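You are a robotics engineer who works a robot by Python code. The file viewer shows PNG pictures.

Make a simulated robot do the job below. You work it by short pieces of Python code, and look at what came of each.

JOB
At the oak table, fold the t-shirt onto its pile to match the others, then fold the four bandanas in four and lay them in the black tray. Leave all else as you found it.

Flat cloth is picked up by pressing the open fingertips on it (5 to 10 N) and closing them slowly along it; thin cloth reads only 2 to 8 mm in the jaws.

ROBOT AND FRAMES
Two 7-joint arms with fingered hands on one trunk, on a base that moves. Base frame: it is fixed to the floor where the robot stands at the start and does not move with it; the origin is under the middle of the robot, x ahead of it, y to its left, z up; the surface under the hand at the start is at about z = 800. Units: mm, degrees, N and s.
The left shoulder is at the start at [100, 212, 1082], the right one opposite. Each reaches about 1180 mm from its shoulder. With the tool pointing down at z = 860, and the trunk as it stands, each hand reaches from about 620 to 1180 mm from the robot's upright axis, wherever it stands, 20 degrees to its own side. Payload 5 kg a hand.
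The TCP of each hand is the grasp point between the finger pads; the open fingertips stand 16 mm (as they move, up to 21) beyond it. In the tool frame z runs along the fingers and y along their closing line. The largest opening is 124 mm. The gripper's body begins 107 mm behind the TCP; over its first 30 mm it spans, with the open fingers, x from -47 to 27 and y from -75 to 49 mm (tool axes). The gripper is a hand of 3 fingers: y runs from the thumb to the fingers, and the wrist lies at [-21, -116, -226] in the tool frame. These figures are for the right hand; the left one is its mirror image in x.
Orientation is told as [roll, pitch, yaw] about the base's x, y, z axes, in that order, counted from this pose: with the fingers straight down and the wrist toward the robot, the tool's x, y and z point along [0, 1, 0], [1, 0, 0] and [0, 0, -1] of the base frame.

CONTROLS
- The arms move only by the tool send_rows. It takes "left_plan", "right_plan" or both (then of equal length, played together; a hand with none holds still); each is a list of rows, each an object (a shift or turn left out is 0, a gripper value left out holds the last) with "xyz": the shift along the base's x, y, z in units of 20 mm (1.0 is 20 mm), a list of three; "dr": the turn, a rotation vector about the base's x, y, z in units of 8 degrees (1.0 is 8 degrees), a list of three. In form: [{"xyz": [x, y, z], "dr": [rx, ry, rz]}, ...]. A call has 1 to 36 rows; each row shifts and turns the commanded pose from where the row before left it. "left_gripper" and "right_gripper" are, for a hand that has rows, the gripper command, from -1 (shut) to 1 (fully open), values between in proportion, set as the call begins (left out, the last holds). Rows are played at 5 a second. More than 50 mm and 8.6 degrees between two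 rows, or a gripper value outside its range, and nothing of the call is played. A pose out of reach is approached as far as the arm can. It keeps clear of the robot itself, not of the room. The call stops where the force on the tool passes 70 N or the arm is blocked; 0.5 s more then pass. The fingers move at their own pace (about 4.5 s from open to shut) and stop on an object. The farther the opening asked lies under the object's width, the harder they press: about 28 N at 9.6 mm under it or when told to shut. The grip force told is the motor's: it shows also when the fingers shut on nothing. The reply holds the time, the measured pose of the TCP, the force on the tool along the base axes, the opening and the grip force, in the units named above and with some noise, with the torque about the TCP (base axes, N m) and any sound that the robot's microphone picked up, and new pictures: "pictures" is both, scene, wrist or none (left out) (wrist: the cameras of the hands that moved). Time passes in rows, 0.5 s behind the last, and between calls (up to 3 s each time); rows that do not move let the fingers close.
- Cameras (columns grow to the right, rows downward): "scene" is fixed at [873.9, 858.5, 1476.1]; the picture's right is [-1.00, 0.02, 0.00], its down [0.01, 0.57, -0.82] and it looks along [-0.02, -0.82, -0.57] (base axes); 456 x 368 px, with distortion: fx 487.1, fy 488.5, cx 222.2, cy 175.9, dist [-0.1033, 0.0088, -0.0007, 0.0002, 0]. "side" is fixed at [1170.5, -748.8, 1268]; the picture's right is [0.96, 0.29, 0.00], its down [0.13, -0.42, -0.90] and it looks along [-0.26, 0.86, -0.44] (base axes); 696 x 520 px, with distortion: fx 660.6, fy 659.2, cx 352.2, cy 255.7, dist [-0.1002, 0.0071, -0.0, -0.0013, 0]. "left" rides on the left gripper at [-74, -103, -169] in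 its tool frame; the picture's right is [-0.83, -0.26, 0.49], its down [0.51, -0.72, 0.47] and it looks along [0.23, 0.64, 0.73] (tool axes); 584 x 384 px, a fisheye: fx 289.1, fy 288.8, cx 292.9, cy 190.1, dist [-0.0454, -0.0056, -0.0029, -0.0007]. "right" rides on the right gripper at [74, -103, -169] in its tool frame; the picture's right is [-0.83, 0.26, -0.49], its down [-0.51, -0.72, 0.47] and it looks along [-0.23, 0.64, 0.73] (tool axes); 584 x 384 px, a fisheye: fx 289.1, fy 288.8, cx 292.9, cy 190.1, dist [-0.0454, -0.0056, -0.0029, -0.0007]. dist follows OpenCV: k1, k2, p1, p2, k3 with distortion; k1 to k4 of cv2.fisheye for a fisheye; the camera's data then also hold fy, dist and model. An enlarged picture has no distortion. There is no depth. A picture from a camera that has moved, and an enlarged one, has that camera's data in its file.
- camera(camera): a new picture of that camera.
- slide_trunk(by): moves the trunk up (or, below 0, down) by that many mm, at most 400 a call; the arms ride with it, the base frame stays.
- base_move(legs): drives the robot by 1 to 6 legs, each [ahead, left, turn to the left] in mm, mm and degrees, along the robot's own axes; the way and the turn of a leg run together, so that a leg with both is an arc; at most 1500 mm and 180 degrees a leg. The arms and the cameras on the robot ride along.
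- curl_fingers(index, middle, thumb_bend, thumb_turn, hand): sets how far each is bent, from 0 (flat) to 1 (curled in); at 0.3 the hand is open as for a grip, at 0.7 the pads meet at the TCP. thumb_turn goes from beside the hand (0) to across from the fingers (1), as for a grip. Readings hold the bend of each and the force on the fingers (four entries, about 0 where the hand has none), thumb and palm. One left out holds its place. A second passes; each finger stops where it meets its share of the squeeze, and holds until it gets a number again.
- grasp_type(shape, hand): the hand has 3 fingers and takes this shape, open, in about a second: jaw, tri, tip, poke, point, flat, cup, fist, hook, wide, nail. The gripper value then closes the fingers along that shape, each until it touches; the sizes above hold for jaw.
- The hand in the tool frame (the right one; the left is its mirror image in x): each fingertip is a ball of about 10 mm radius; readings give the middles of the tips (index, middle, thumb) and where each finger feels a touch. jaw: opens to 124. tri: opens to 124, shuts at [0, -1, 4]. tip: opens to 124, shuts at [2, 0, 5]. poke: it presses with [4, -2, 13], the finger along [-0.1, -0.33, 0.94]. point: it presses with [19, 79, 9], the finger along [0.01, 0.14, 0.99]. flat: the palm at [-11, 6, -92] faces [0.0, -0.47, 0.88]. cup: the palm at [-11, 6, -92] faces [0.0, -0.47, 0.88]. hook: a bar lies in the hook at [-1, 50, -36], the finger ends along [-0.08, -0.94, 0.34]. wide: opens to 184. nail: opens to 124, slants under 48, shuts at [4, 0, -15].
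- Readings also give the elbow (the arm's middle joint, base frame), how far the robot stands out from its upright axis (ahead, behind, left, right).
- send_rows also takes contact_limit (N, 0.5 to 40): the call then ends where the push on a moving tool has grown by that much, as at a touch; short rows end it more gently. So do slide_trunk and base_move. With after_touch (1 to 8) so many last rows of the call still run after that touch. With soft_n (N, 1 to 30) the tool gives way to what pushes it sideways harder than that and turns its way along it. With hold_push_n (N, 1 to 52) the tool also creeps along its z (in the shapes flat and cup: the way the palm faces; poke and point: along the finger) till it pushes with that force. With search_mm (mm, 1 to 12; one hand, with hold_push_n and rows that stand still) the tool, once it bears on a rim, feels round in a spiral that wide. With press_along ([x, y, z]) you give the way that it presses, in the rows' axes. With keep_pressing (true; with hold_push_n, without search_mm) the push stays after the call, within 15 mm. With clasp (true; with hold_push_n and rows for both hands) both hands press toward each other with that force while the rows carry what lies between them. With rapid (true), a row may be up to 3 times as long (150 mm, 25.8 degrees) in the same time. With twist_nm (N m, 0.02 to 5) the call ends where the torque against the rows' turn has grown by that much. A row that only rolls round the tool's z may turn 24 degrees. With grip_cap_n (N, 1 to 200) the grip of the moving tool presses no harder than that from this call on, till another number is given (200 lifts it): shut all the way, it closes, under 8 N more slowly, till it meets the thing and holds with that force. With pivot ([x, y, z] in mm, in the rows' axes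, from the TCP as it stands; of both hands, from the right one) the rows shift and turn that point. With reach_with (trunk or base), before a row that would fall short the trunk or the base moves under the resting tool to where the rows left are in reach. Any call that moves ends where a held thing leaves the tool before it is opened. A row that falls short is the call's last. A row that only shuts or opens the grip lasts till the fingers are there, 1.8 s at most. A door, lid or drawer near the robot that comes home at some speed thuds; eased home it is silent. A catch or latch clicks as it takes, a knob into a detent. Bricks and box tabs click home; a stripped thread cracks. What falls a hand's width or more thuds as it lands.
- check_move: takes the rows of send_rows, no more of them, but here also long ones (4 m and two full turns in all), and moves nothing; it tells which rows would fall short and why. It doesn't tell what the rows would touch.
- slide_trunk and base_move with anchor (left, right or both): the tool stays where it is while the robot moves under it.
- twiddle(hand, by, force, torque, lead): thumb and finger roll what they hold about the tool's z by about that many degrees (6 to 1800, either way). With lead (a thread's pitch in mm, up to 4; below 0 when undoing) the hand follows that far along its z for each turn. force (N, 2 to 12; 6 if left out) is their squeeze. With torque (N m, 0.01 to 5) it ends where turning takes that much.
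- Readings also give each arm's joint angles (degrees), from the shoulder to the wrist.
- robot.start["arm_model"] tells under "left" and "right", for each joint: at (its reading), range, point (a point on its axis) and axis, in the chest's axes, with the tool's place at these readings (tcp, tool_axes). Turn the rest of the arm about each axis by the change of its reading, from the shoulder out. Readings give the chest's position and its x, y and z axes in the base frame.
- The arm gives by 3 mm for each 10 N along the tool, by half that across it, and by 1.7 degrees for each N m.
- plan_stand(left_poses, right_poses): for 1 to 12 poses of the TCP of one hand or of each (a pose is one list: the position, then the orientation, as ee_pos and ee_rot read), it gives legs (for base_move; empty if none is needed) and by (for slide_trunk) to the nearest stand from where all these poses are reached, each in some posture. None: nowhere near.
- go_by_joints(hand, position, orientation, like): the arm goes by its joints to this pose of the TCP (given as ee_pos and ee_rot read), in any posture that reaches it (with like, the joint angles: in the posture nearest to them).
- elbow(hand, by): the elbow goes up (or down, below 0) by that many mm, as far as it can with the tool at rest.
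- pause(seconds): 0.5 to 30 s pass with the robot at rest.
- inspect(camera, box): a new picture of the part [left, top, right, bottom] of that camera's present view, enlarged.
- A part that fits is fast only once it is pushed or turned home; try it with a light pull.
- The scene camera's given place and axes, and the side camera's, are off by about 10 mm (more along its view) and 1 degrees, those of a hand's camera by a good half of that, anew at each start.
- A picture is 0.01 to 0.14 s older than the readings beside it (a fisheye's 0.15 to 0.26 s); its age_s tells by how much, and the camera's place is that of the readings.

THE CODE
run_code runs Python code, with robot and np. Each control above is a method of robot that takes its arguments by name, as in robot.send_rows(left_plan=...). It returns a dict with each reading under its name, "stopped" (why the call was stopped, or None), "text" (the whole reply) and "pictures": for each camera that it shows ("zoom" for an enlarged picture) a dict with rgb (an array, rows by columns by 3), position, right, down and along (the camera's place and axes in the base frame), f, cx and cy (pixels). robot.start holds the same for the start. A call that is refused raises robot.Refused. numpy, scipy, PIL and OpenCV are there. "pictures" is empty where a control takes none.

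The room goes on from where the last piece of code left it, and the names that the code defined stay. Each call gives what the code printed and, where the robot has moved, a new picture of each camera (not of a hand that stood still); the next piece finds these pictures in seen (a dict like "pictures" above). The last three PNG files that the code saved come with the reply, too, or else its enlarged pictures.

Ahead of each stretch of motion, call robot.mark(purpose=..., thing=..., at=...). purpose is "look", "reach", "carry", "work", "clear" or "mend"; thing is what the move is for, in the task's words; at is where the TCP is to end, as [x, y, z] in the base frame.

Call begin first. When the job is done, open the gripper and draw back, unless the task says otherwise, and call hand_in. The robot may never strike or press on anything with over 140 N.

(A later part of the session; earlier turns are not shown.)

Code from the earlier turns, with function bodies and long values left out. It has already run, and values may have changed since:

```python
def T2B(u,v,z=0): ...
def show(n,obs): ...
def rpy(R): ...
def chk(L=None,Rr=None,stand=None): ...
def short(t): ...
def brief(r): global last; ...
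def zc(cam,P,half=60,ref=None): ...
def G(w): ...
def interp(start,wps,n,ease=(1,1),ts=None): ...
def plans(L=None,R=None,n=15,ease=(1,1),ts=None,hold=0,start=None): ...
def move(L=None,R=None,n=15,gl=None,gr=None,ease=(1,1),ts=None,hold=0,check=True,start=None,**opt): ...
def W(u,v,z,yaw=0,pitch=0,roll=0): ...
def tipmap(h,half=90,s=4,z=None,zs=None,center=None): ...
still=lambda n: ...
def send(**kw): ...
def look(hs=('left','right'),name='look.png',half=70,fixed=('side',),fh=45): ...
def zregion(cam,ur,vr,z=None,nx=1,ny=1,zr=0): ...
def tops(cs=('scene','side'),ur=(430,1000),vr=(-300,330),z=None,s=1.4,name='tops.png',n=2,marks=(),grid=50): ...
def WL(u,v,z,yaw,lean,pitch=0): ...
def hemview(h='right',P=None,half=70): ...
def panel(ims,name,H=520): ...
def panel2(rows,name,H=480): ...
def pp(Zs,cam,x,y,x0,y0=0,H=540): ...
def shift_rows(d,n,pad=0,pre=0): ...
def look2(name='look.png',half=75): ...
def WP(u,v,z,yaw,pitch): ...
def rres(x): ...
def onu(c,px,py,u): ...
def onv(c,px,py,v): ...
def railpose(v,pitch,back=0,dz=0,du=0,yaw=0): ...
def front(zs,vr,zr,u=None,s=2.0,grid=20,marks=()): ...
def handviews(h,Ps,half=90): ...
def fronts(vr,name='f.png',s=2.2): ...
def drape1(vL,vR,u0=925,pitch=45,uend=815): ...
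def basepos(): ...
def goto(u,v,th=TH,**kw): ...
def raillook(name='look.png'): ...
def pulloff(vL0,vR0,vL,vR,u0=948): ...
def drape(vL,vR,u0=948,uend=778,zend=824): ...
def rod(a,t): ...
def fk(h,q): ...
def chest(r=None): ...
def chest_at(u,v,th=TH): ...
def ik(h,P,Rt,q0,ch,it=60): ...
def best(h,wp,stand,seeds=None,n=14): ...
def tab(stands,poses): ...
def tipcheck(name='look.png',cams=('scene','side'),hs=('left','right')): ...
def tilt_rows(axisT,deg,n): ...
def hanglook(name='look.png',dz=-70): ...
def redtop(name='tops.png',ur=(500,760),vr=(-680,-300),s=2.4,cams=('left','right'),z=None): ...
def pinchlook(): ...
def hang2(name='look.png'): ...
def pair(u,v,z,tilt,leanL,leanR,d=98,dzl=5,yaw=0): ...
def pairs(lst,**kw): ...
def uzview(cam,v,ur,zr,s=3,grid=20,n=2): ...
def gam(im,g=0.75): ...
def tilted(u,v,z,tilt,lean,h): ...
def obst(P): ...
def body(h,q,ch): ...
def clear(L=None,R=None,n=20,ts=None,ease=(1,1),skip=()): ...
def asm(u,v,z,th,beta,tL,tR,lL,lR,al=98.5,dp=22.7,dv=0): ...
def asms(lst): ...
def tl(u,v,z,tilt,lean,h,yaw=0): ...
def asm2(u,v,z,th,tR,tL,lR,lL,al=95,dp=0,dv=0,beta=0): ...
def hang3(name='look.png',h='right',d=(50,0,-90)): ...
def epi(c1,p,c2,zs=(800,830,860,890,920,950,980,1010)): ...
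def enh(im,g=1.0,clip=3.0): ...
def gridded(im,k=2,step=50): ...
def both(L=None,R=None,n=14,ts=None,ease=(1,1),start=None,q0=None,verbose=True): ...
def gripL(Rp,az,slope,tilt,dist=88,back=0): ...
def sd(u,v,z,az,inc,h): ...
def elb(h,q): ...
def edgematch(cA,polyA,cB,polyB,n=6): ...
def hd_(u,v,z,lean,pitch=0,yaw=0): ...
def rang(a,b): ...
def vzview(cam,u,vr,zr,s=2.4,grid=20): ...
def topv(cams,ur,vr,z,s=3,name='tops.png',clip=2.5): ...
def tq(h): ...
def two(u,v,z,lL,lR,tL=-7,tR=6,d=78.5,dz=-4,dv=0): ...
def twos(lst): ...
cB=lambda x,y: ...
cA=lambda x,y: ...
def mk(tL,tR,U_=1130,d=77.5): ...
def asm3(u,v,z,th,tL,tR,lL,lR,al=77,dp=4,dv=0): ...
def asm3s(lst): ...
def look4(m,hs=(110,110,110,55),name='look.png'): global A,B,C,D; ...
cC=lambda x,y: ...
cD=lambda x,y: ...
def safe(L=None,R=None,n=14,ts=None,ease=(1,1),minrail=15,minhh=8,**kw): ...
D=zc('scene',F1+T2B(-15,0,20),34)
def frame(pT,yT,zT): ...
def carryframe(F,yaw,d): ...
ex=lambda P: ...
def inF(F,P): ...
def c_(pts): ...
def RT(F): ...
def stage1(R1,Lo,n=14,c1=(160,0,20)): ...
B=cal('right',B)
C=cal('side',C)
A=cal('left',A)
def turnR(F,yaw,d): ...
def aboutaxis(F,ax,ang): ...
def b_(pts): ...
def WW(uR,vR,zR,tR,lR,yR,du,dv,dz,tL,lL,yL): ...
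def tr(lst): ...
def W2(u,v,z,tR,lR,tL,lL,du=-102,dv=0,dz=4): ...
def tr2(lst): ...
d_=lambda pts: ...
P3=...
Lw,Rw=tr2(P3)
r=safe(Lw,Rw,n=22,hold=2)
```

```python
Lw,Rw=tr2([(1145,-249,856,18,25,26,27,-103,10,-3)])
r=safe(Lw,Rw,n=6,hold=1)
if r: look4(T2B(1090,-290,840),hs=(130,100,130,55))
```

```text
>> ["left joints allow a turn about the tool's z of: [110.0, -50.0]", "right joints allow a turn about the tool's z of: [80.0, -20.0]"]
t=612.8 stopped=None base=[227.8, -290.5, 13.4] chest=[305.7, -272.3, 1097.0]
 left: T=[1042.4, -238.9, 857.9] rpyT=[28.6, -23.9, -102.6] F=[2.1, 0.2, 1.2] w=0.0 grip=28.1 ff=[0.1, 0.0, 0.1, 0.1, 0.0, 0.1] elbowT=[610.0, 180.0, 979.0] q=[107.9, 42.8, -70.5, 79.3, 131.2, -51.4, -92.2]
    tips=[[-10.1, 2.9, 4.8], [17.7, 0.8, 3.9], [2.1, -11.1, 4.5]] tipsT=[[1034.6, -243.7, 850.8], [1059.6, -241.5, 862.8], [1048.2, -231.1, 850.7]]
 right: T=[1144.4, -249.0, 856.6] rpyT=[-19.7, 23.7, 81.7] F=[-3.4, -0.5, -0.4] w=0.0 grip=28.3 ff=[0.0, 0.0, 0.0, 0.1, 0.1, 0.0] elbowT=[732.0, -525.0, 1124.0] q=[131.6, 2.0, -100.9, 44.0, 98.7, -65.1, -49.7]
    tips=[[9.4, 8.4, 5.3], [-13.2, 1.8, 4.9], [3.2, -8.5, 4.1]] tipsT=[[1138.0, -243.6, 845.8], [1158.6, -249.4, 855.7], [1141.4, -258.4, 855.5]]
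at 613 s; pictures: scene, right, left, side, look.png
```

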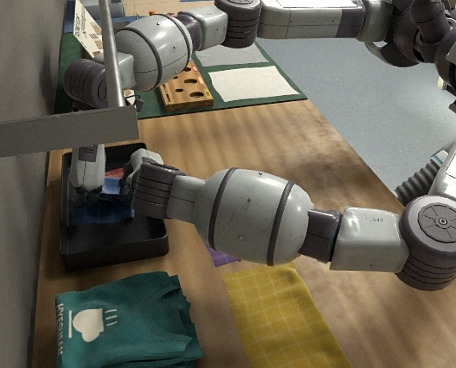

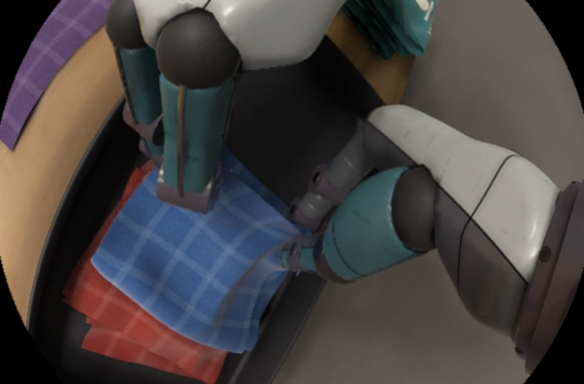

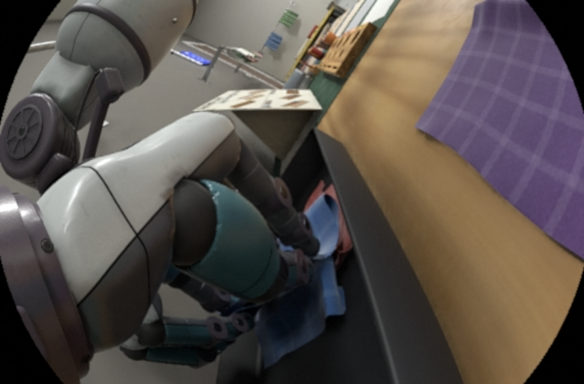

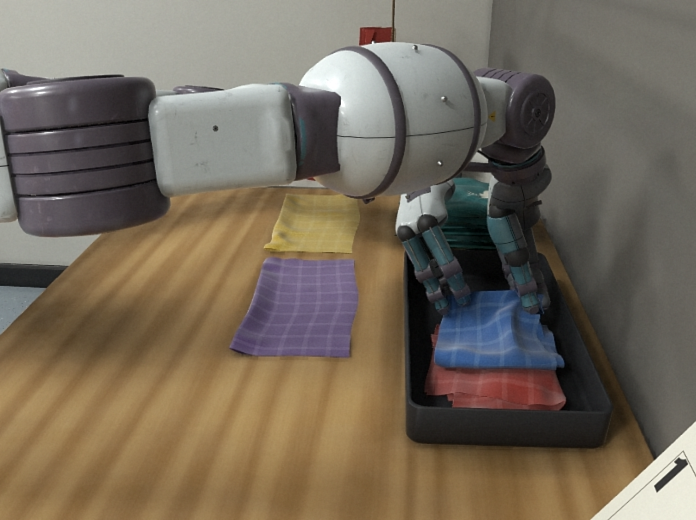

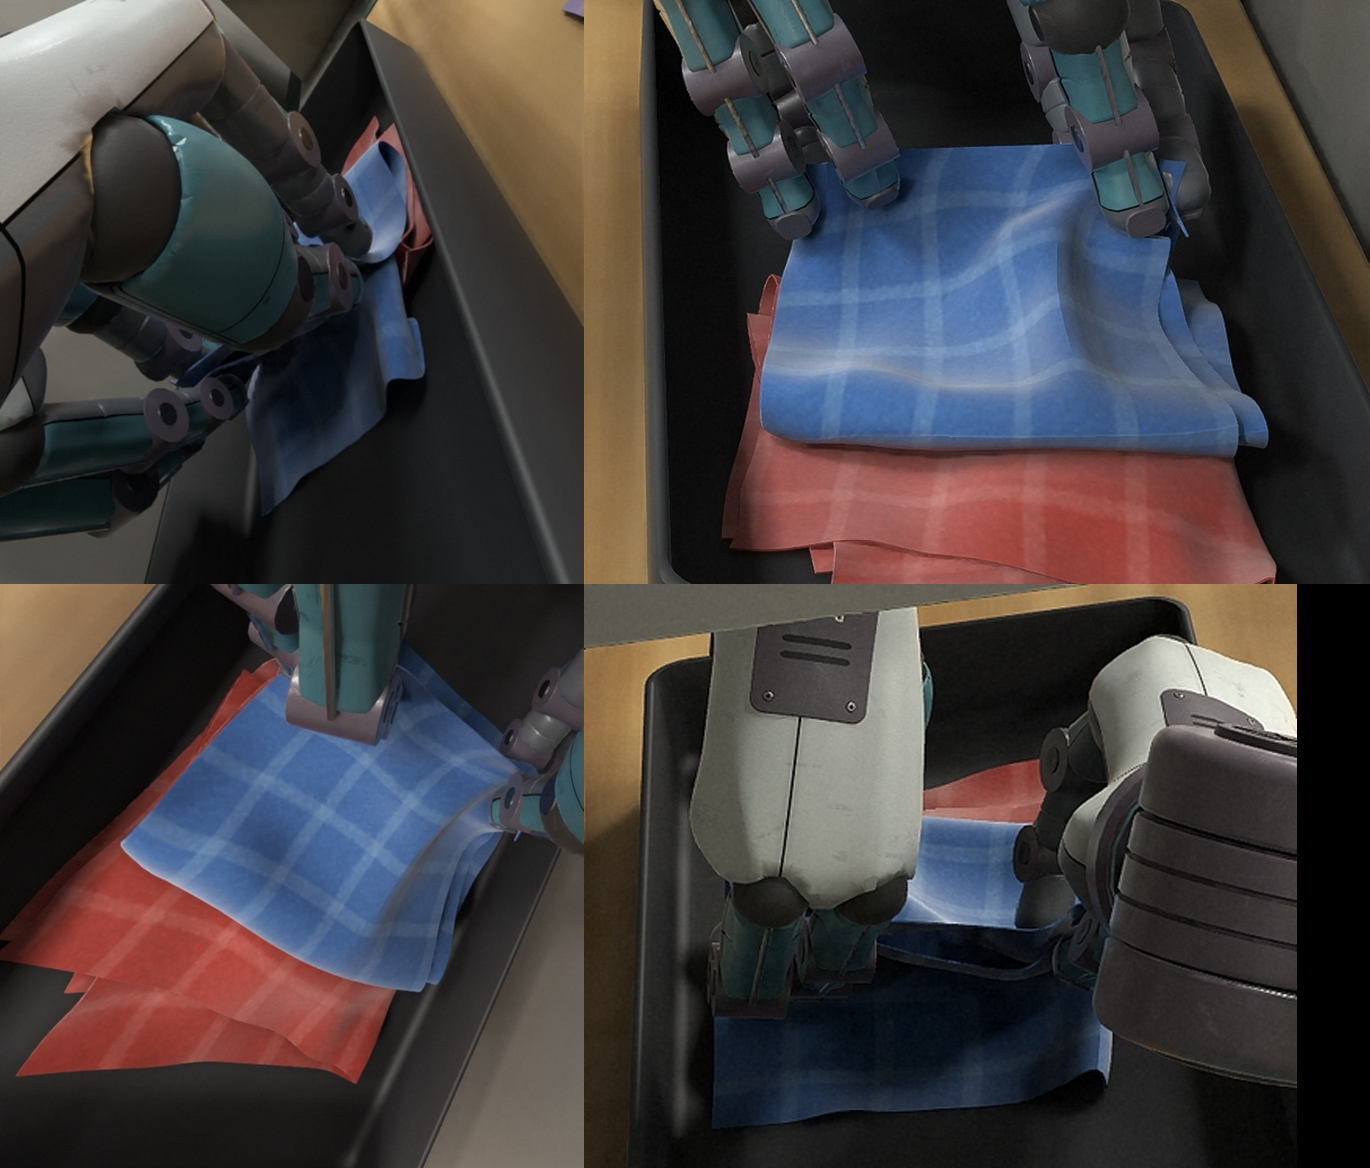

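```python
show('far hem corner',[cA(262,516),cD(713,1128)]); show('near hem corner',[cA(423,376),cD(1107,1085)])
show('fold near',[cC(762,422),cB(122,846)]); show('fold far',[cC(1237,455),cB(421,991)]); show('fold far inner',[cC(1268,443),cB(441,984)])
print('top edge'); e=edgematch(C,c_([(910,147),(980,145),(1050,144)]),B,b_([(398,665),(430,690),(470,725),(500,755)]))
```

```text
far hem corner [1175.6 -214.1  809. ] [1.4 1.4]
near hem corner [1045.7 -197.8  813.3] [0.8 0.8]
fold near [1021.3 -335.3  817.9] [1.3 1.3]
fold far [1162.1 -354.6  827.7] [0.7 0.7]
fold far inner [1171.7 -349.2  828.4] [0.2 0.2]
top edge
(288.5993150684932, 130.13527397260276) [431. 106.] [1073.5 -234.4  861.9] [0. 0.]
(350.56849315068496, 128.36472602739727) [472. 143.] [1095.9 -238.   865.6] [0. 0.]
(412.53767123287673, 127.47945205479454) [500. 171.] [1116.5 -241.   867.1] [2.2 2.2]
at 613 s; pictures: none, as the robot has not moved
```

```python
P=[(1140,-285,900,20,16,28,18,-101,4,2),(1134,-350,955,22,0,29,0,-101,-4,2),(1130,-430,974,22,-16,29,-17,-101,-12,2)]
Lw,Rw=tr2(P); both(Lw,Rw,n=16)
robot.mark(purpose='mend',thing='blue bandana: make the second fold even',at=Rw[-1][0].tolist())
r=safe(Lw,Rw,n=18,hold=1)
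if r: look4(T2B(1090,-310,850),hs=(110,130,120,70))
```

```text
hand-hand (28, 'palm', 'cam', 8) margin {'left': 26, 'right': 26} err {'left': np.float64(0.0), 'right': np.float64(0.0)} {'l:table': (56, 'thumb', 0), 'l:tray': (33, 'fing', 0), 'r:rail': (59, 'fore', 8), 'r:table': (47, 'fing', 0), 'r:tray': (23, 'fing', 0), 'r:sign': (42, 'fore', 15)}
>> ["left joints allow a turn about the tool's z of: [100.0, -110.0]", "right joints allow a turn about the tool's z of: [50.0, -100.0]"]
t=617.8 stopped=None base=[227.8, -290.4, 13.4] chest=[305.8, -271.8, 1096.8]
 left: T=[1029.2, -441.4, 980.9] rpyT=[30.1, 14.6, -81.8] F=[1.4, 0.6, -0.6] w=0.0 grip=27.9 ff=[0.0, 0.0, 0.1, 0.0, 0.1, 0.0] elbowT=[700.0, -15.0, 1218.0] q=[143.4, 16.8, -99.9, 82.7, 89.2, -56.9, -26.0]
    tips=[[-10.1, 2.9, 4.8], [18.6, 1.2, 4.8], [2.0, -10.4, 4.0]] tipsT=[[1023.0, -442.8, 971.2], [1047.9, -441.2, 985.6], [1031.4, -430.3, 981.1]]
 right: T=[1130.4, -429.6, 974.1] rpyT=[-22.8, -14.4, 96.1] F=[-2.4, -0.6, 0.2] w=0.0 grip=27.6 ff=[0.0, 0.0, 0.1, 0.0, 0.0, 0.0] elbowT=[678.0, -771.0, 1078.0] q=[124.0, 32.5, -75.5, 60.6, 124.1, -63.1, -80.4]
    tips=[[9.4, 8.4, 5.3], [-13.2, 0.8, 4.2], [3.0, -7.2, 4.6]] tipsT=[[1122.8, -420.1, 967.9], [1144.1, -427.7, 975.5], [1130.0, -435.3, 967.1]]
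at 618 s; pictures: scene, right, left, side, look.png
```

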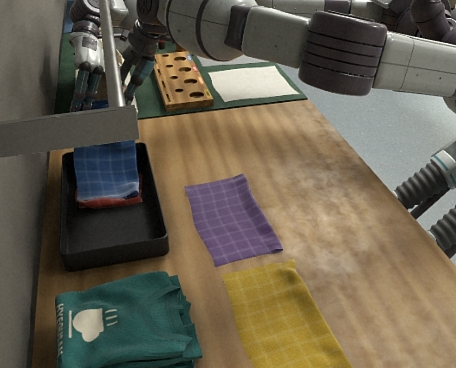

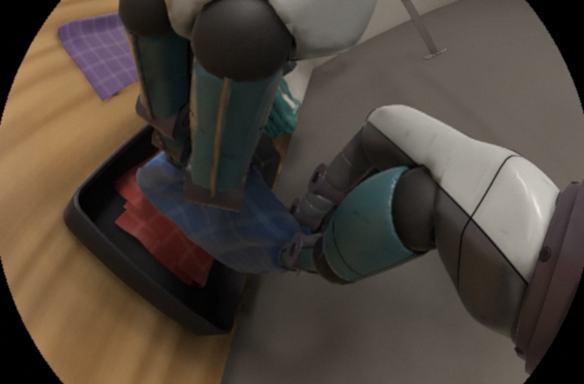

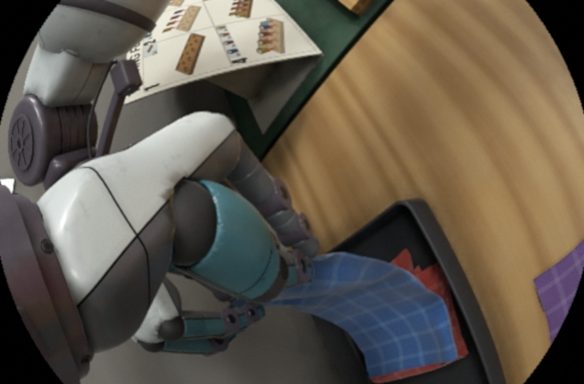

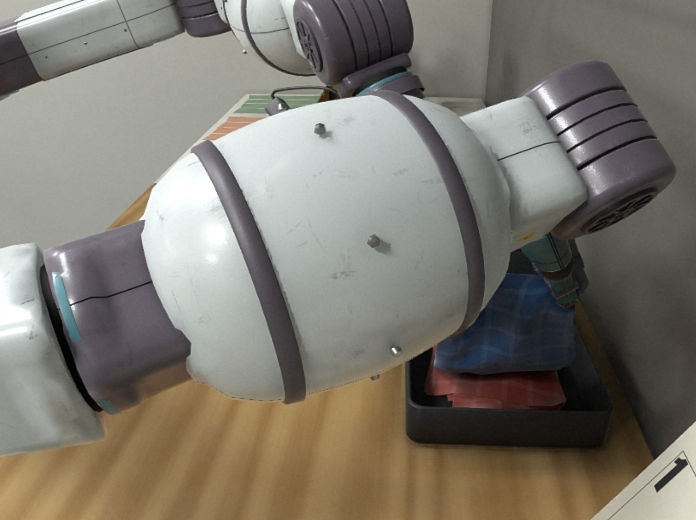

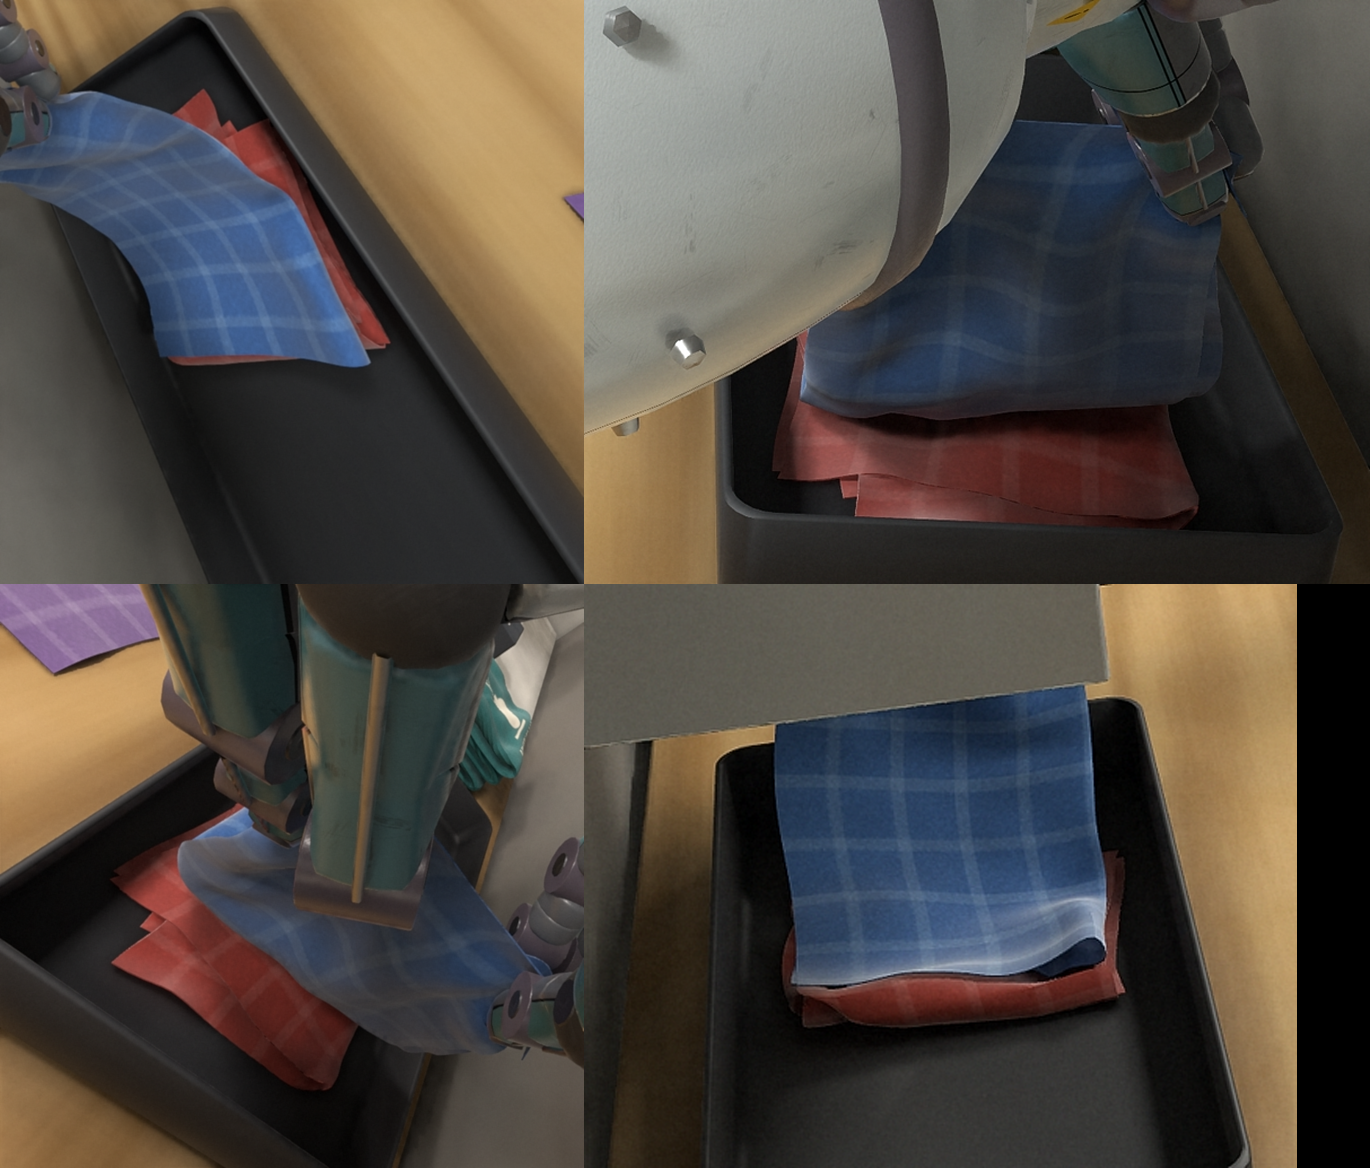

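```python
show('far hem corner',[cA(161,356),cD(793,985)]); show('near hem corner',[cA(368,362),cD(1103,948)])
print('open edge'); e=edgematch(D,d_([(795,955),(794,915),(788,868),(779,800),(776,740)]),A,[(161,356),(153,325),(150,300),(135,270),(110,240),(75,217),(30,198),(0,180)])
print('crest'); e=edgematch(D,d_([(1105,905),(1100,860),(1094,810),(1091,750),(1085,690)]),A,[(368,362),(345,315),(320,265),(298,208),(265,178),(235,155),(200,125),(150,105),(95,92),(55,98)])
```

```text
far hem corner [1162.2 -266.2  836.2] [1.6 1.6]
near hem corner [1026.6 -259.8  834.8] [0. 0.]
open edge
(134.7654109589041, 236.95719178082192) [147. 293.] [1162.1 -302.1  825.4] [0. 0.]
(134.12671232876713, 211.40924657534248) [127. 261.] [1161.8 -326.9  830.3] [0. 0.]
(130.2945205479452, 181.3904109589041) [104. 236.] [1162.7 -349.6  841.6] [0.1 0.1]
(124.54623287671234, 137.95890410958904) [ 71. 215.] [1162.9 -373.3  864.3] [0.1 0.1]
(122.63013698630138, 99.63698630136987) [ 44. 204.] [1160.3 -389.   887.3] [0. 0.]
crest
(332.76198630136986, 205.02226027397262) [334. 293.] [1022.5 -291.8  835.4] [0. 0.]
(329.56849315068496, 176.28082191780823) [285. 196.] [1021.  -340.   828.1] [0. 0.]
(325.73630136986304, 144.3458904109589) [256. 171.] [1020.1 -359.3  844. ] [0.1 0.1]
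(323.82020547945206, 106.02397260273973) [224. 145.] [1017.4 -379.4  865.2] [0. 0.]
(319.98801369863014, 67.70205479452055) [187. 120.] [1016.1 -399.   887.2] [0. 0.]
at 618 s; pictures: none, as the robot has not moved
```

```python
P=[(1130,-427,938,22,-10,29,-10,-101,-8,1),(1130,-398,919,22,1,29,2,-101,-3,1),(1131,-345,900,21,13,29,15,-101,2,1)]
Lw,Rw=tr2(P); both(Lw,Rw,n=14)
robot.mark(purpose='work',thing='blue bandana: second fold, in the tray',at=T2B(1135,-283,860).tolist())
r=safe(Lw,Rw,n=15,hold=1)
if r: look4(T2B(1090,-360,840),hs=(130,100,130,55))
```

```text
hand-hand (29, 'palm', 'cam', 13) margin {'left': 27, 'right': 38} err {'left': np.float64(0.1), 'right': np.float64(0.0)} {'l:tray': (59, 'fing', 13), 'r:sign': (45, 'fore', 0)}
>> ["left joints allow a turn about the tool's z of: [110.0, -20.0]", "right joints allow a turn about the tool's z of: [80.0, -50.0]"]
t=622.2 stopped=None base=[227.8, -290.4, 13.4] chest=[305.8, -272.1, 1096.9]
 left: T=[1029.6, -343.9, 905.9] rpyT=[29.8, -13.1, -97.4] F=[0.5, 0.3, 0.4] w=0.0 grip=28.1 ff=[0.1, 0.1, 0.1, 0.0, 0.1, 0.0] elbowT=[650.0, 145.0, 1059.0] q=[122.0, 37.7, -84.3, 89.0, 111.4, -39.7, -64.9]
    tips=[[-10.1, 2.9, 4.8], [18.4, 1.3, 4.6], [2.0, -10.4, 4.0]] tipsT=[[1022.6, -348.0, 897.6], [1047.7, -346.4, 911.2], [1034.5, -334.9, 901.1]]
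 right: T=[1131.0, -345.6, 899.9] rpyT=[-21.6, 11.6, 85.0] F=[-1.8, -0.5, 0.1] w=0.0 grip=28.0 ff=[0.0, 0.0, 0.0, 0.0, 0.1, 0.0] elbowT=[712.0, -681.0, 1132.0] q=[132.4, 21.1, -95.1, 63.5, 102.0, -58.5, -53.3]
    tips=[[9.4, 8.4, 5.3], [-13.2, 0.8, 4.2], [3.0, -7.2, 4.6]] tipsT=[[1124.8, -338.5, 890.0], [1144.8, -345.8, 900.7], [1129.2, -353.6, 896.1]]
at 623 s; pictures: scene, right, left, side, look.png
```

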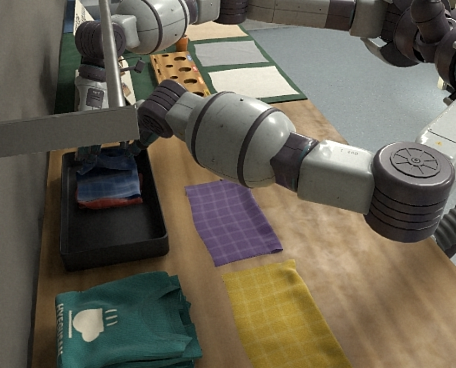

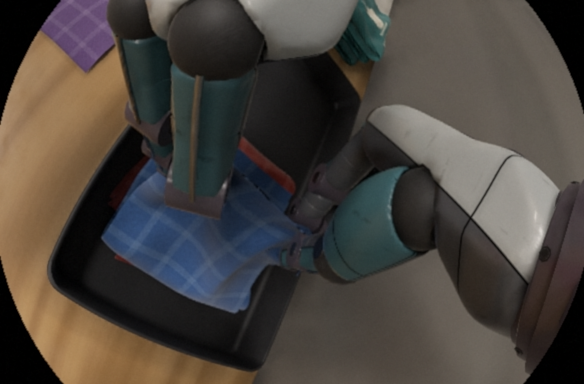

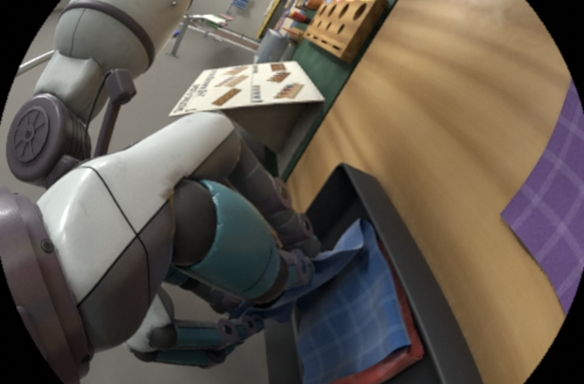

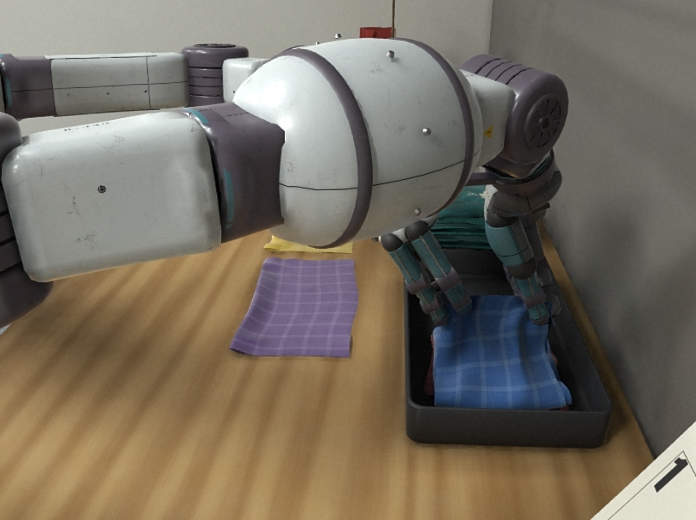

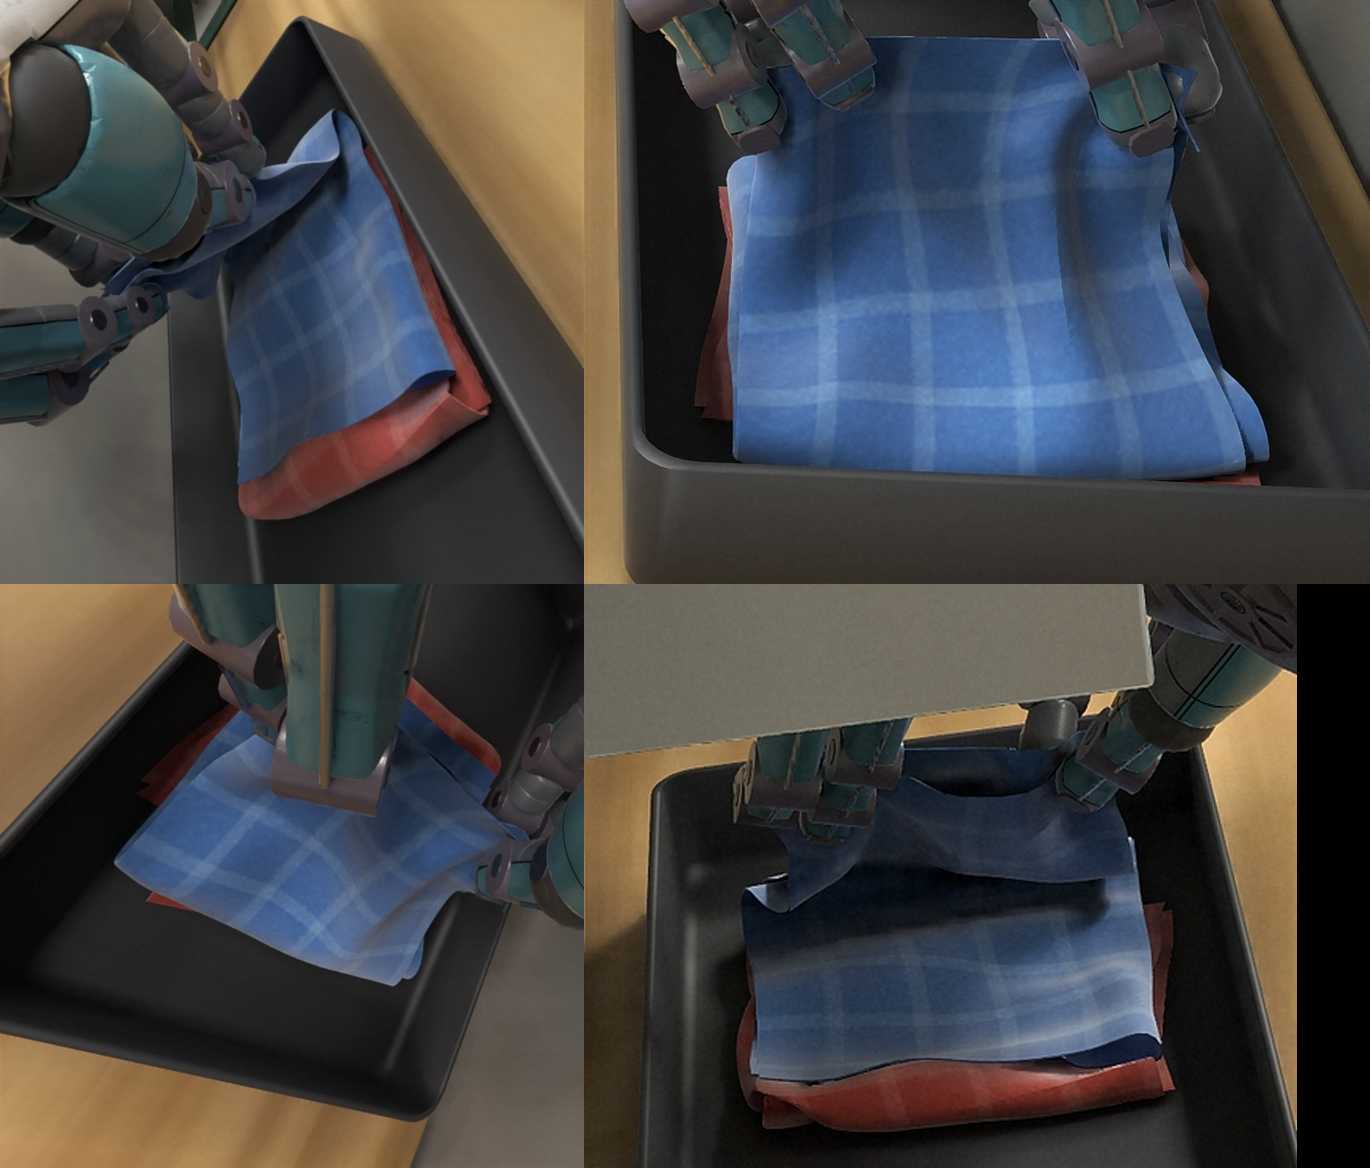

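```python
P=[(1134,-312,879,20,20,28,22,-101,4,0),(1137,-283,860,18,26,26,28,-102,6,-3)]
Lw,Rw=tr2(P)
r=safe(Lw,Rw,n=10,hold=1)
if r: look4(T2B(1090,-325,840),hs=(130,100,130,55))
```

```text
>> ["left joints allow a turn about the tool's z of: [100.0, -40.0]", "right joints allow a turn about the tool's z of: [80.0, -20.0]"]
t=628.3 stopped=None base=[227.8, -290.5, 13.4] chest=[306.3, -271.9, 1096.3]
 left: T=[1036.0, -276.7, 861.6] rpyT=[29.1, -24.7, -103.1] F=[0.7, 0.0, 1.1] w=0.0 grip=28.2 ff=[0.1, 0.0, 0.0, 0.0, 0.0, 0.0] elbowT=[619.0, 169.0, 977.0] q=[108.3, 41.1, -71.4, 81.4, 130.1, -48.3, -89.9]
    tips=[[-10.8, 3.5, 5.4], [18.4, 1.3, 4.6], [2.0, -10.4, 4.0]] tipsT=[[1027.7, -282.3, 854.0], [1054.0, -280.0, 866.6], [1041.5, -269.3, 855.0]]
 right: T=[1137.2, -282.8, 859.9] rpyT=[-20.0, 24.7, 81.5] F=[-2.2, -0.5, -0.1] w=0.0 grip=27.7 ff=[0.1, 0.1, 0.0, 0.1, 0.0, 0.0] elbowT=[732.0, -563.0, 1131.0] q=[132.7, 6.6, -101.4, 50.3, 97.5, -65.4, -47.8]
    tips=[[9.4, 8.4, 5.3], [-13.2, 0.8, 4.2], [3.0, -7.2, 4.6]] tipsT=[[1130.8, -277.6, 848.9], [1151.0, -283.9, 860.1], [1134.6, -291.3, 858.0]]
at 629 s; pictures: scene, right, left, side, look.png
```

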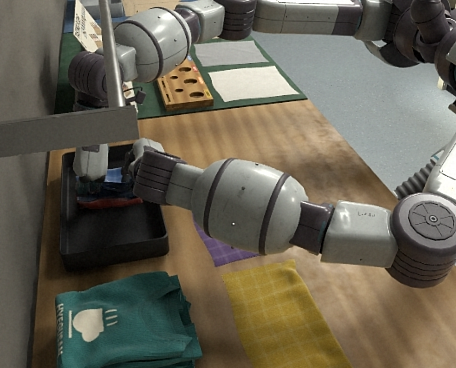

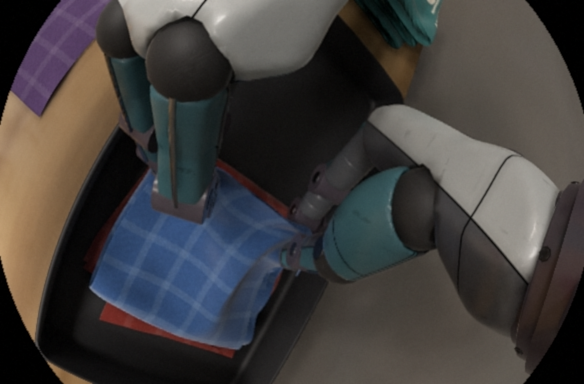

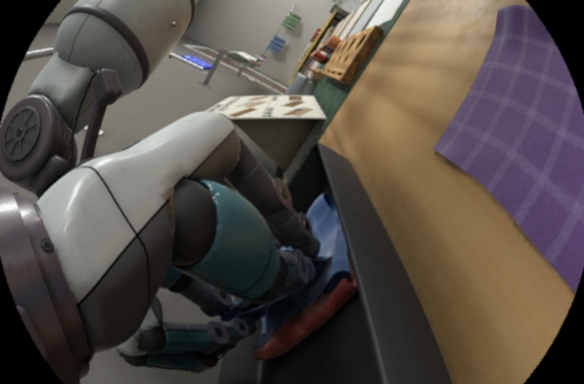

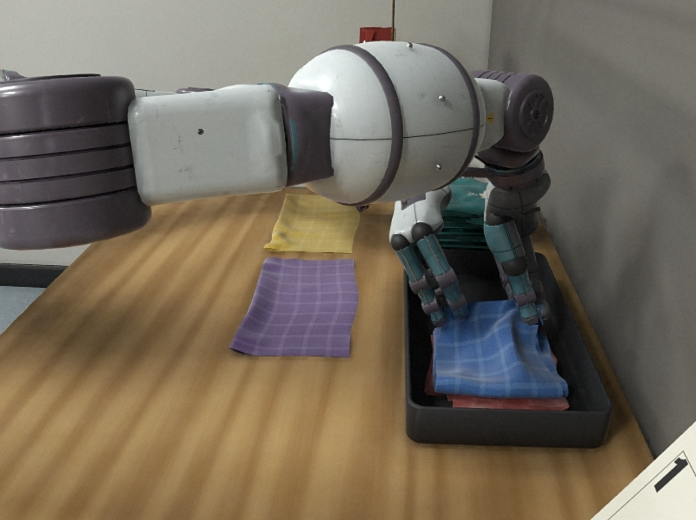

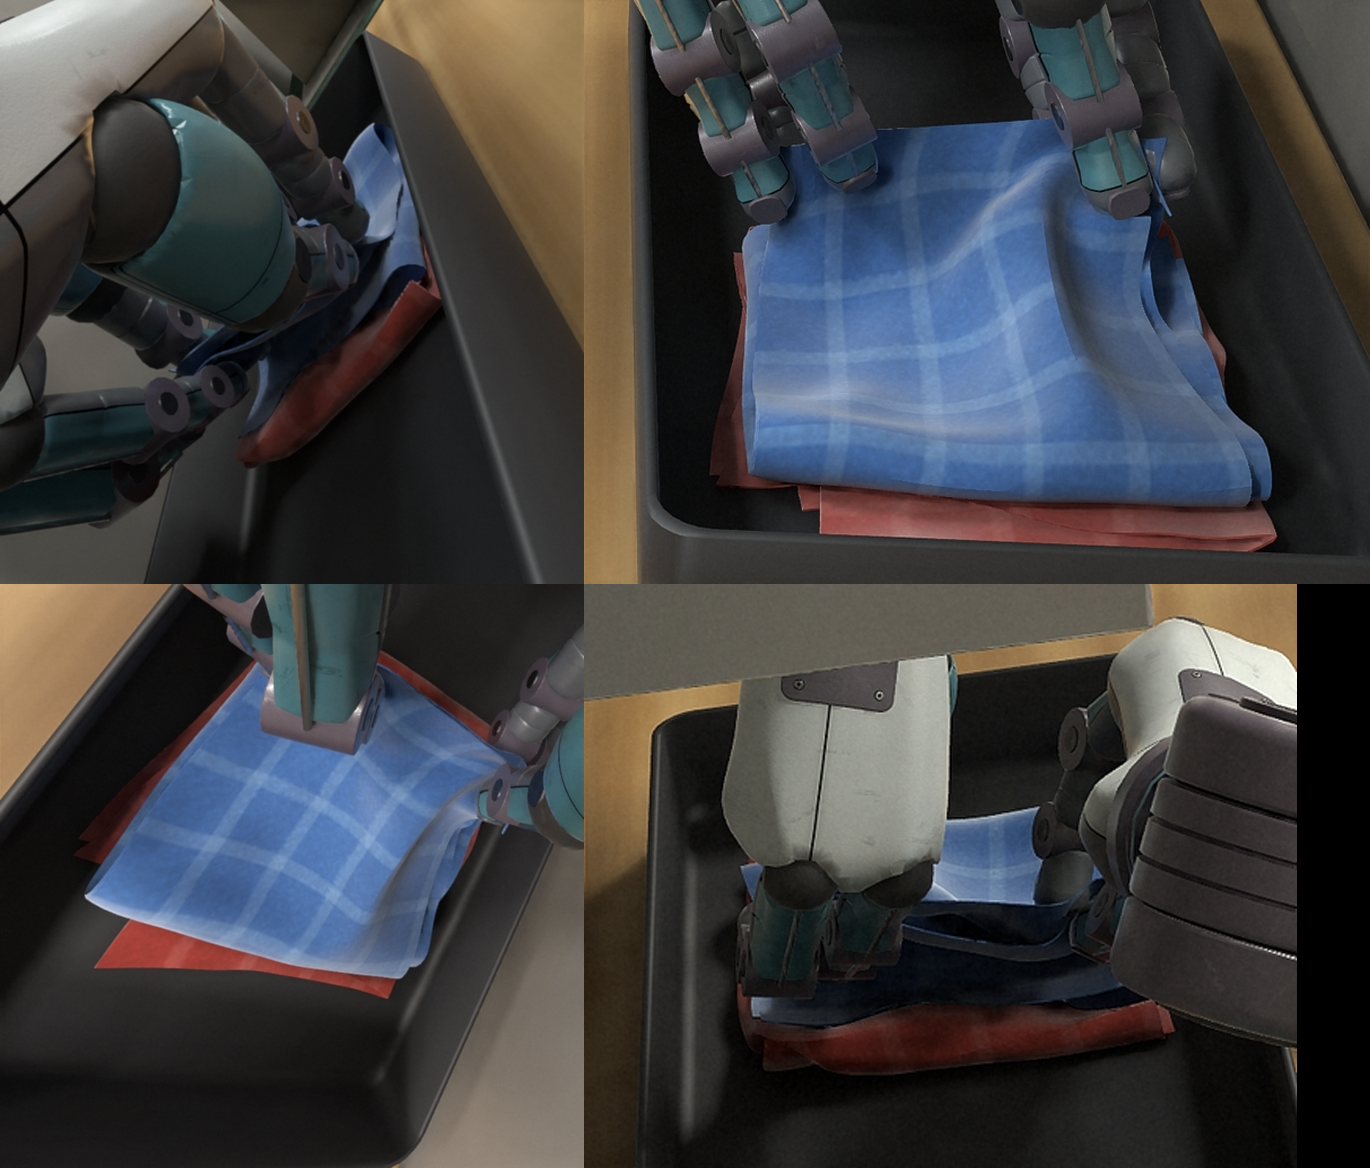

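```python
P=[(1137,-282,864,18,26,26,28,-102,6,-3),(1137,-279,868,18,26,26,28,-102,6,-3),(1130,-252,900,18,24,26,26,-103,6,-2),(1110,-228,945,16,16,22,18,-106,4,0)]
Lw,Rw=tr2(P); ts=[0.22,0.42,0.72,1]
both(Lw,Rw,n=18,ts=ts)
robot.mark(purpose='clear',thing='blue bandana',at=Rw[-1][0].tolist())
r=safe(Lw,Rw,n=18,ts=ts,gl=30,gr=30,hold=1)
if r: look4(T2B(1090,-325,840),hs=(130,100,130,55))
```

```text
hand-hand (30, 'palm', 'palm', 0) margin {'left': 34, 'right': 28} err {'left': np.float64(0.0), 'right': np.float64(0.0)} {'l:table': (53, 'thumb', 0), 'l:tray': (27, 'fing', 0), 'r:rail': (39, 'fore', 17), 'r:table': (45, 'fing', 0), 'r:tray': (28, 'fing', 0)}
>> ["left joints allow a turn about the tool's z of: [100.0, -40.0]", "right joints allow a turn about the tool's z of: [80.0, -30.0]"]
t=633.9 stopped=None base=[227.7, -290.4, 13.4] chest=[306.0, -271.9, 1096.2]
 left: T=[1002.9, -224.4, 951.0] rpyT=[23.3, -17.1, -96.9] F=[-0.9, 0.0, 0.5] w=29.4 grip=0.1 ff=[0.0, 0.0, 0.0, 0.1, 0.0, 0.0] elbowT=[598.0, 210.0, 1054.0] q=[119.8, 47.5, -75.7, 88.8, 123.2, -53.1, -71.6]
    tips=[[-8.5, 25.5, 4.9], [15.6, 24.9, 5.1], [-0.1, -26.3, 3.9]] tipsT=[[993.9, -250.2, 951.0], [1016.3, -249.5, 959.7], [1007.3, -200.6, 939.8]]
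 right: T=[1109.9, -228.4, 944.3] rpyT=[-16.5, 15.6, 85.5] F=[-0.4, 0.1, 0.2] w=31.0 grip=0.1 ff=[0.0, 0.0, 0.0, 0.1, 0.0, 0.0] elbowT=[728.0, -566.0, 1163.0] q=[136.1, 7.0, -95.5, 52.3, 104.6, -67.0, -48.4]
    tips=[[8.3, 24.8, 4.8], [-16.5, 24.4, 5.2], [-0.1, -26.0, 4.6]] tipsT=[[1105.1, -205.9, 930.9], [1129.0, -206.4, 937.4], [1109.3, -254.6, 947.1]]
at 634 s; pictures: scene, right, left, side, look.png
```

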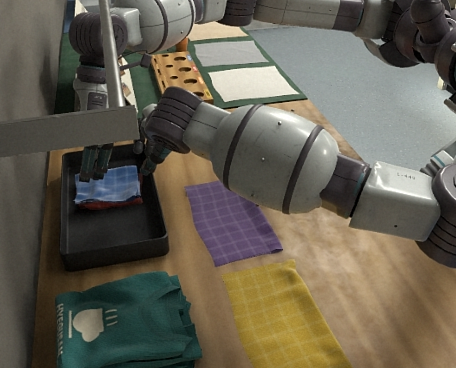

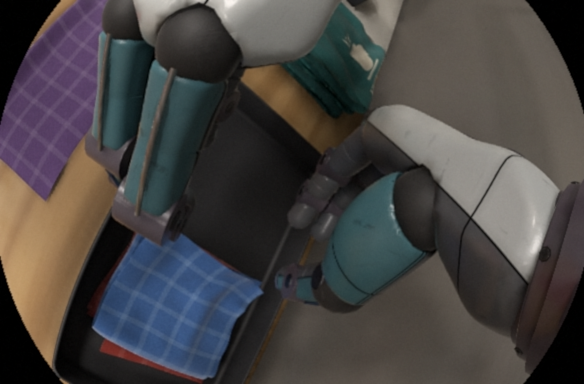

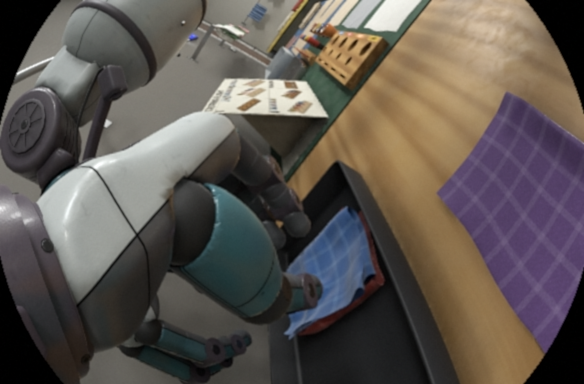

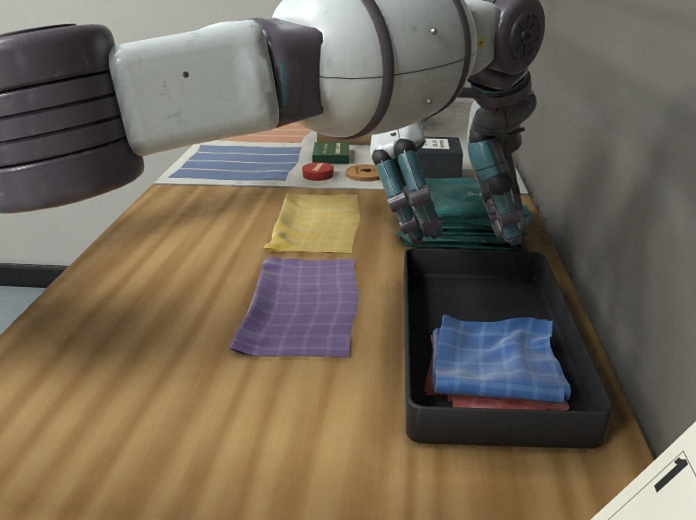

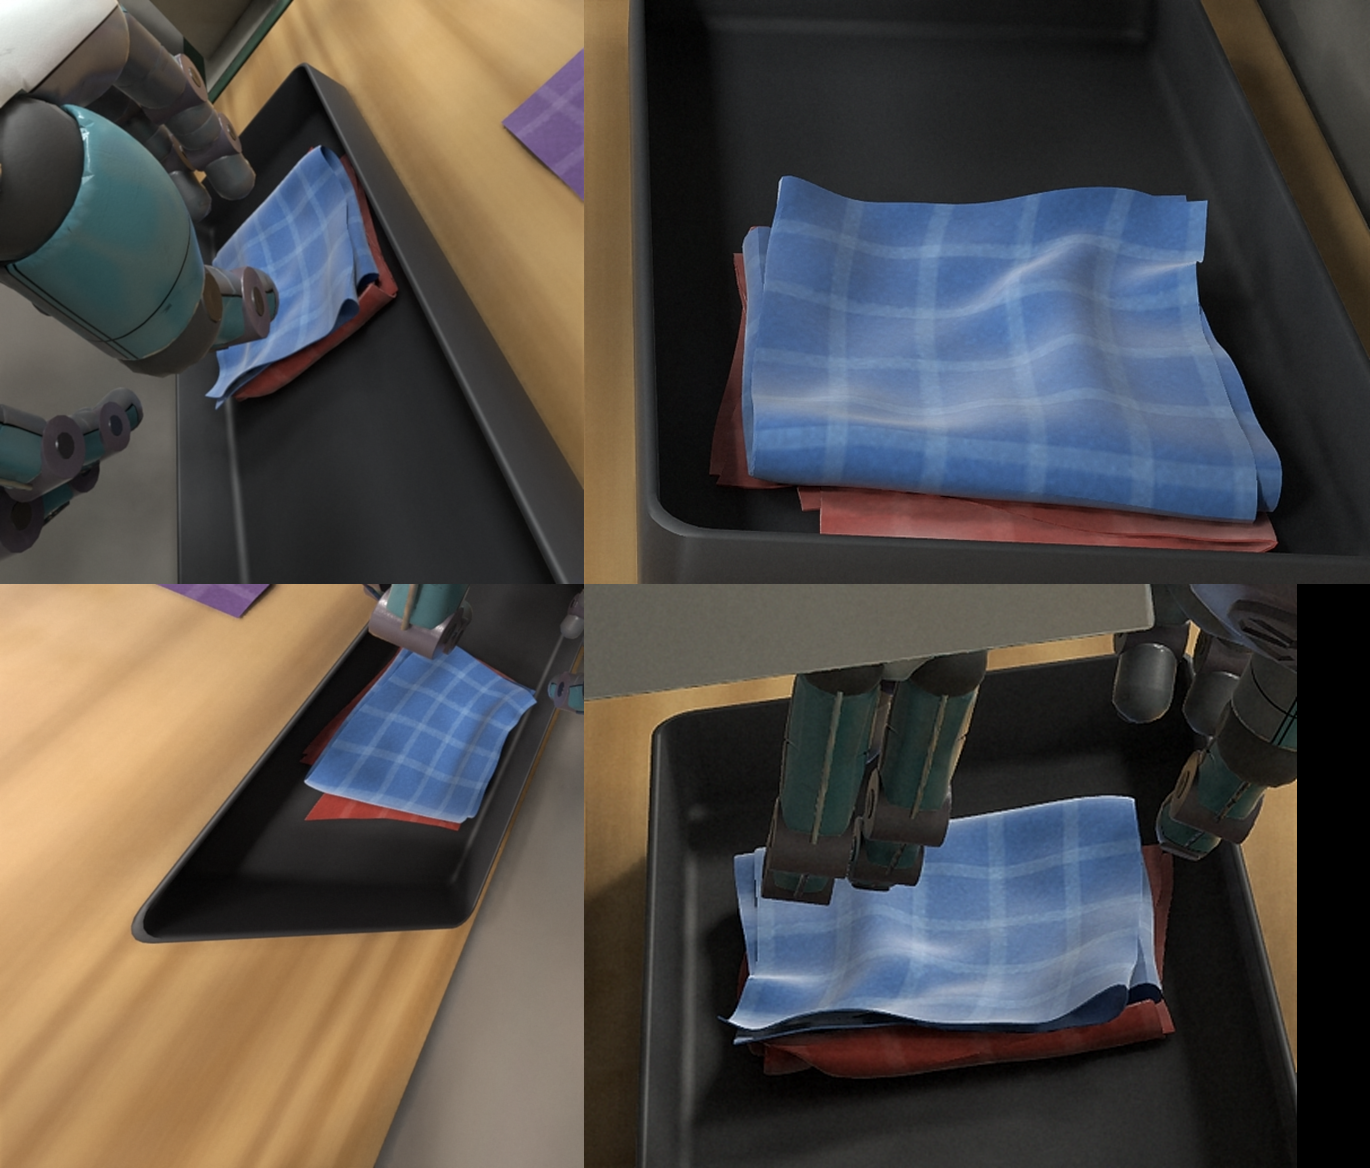

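```python
m=T2B(840,-173,803)
look4(m,hs=(150,100,150,75))
```

```text
at 634 s; pictures: look.png
```

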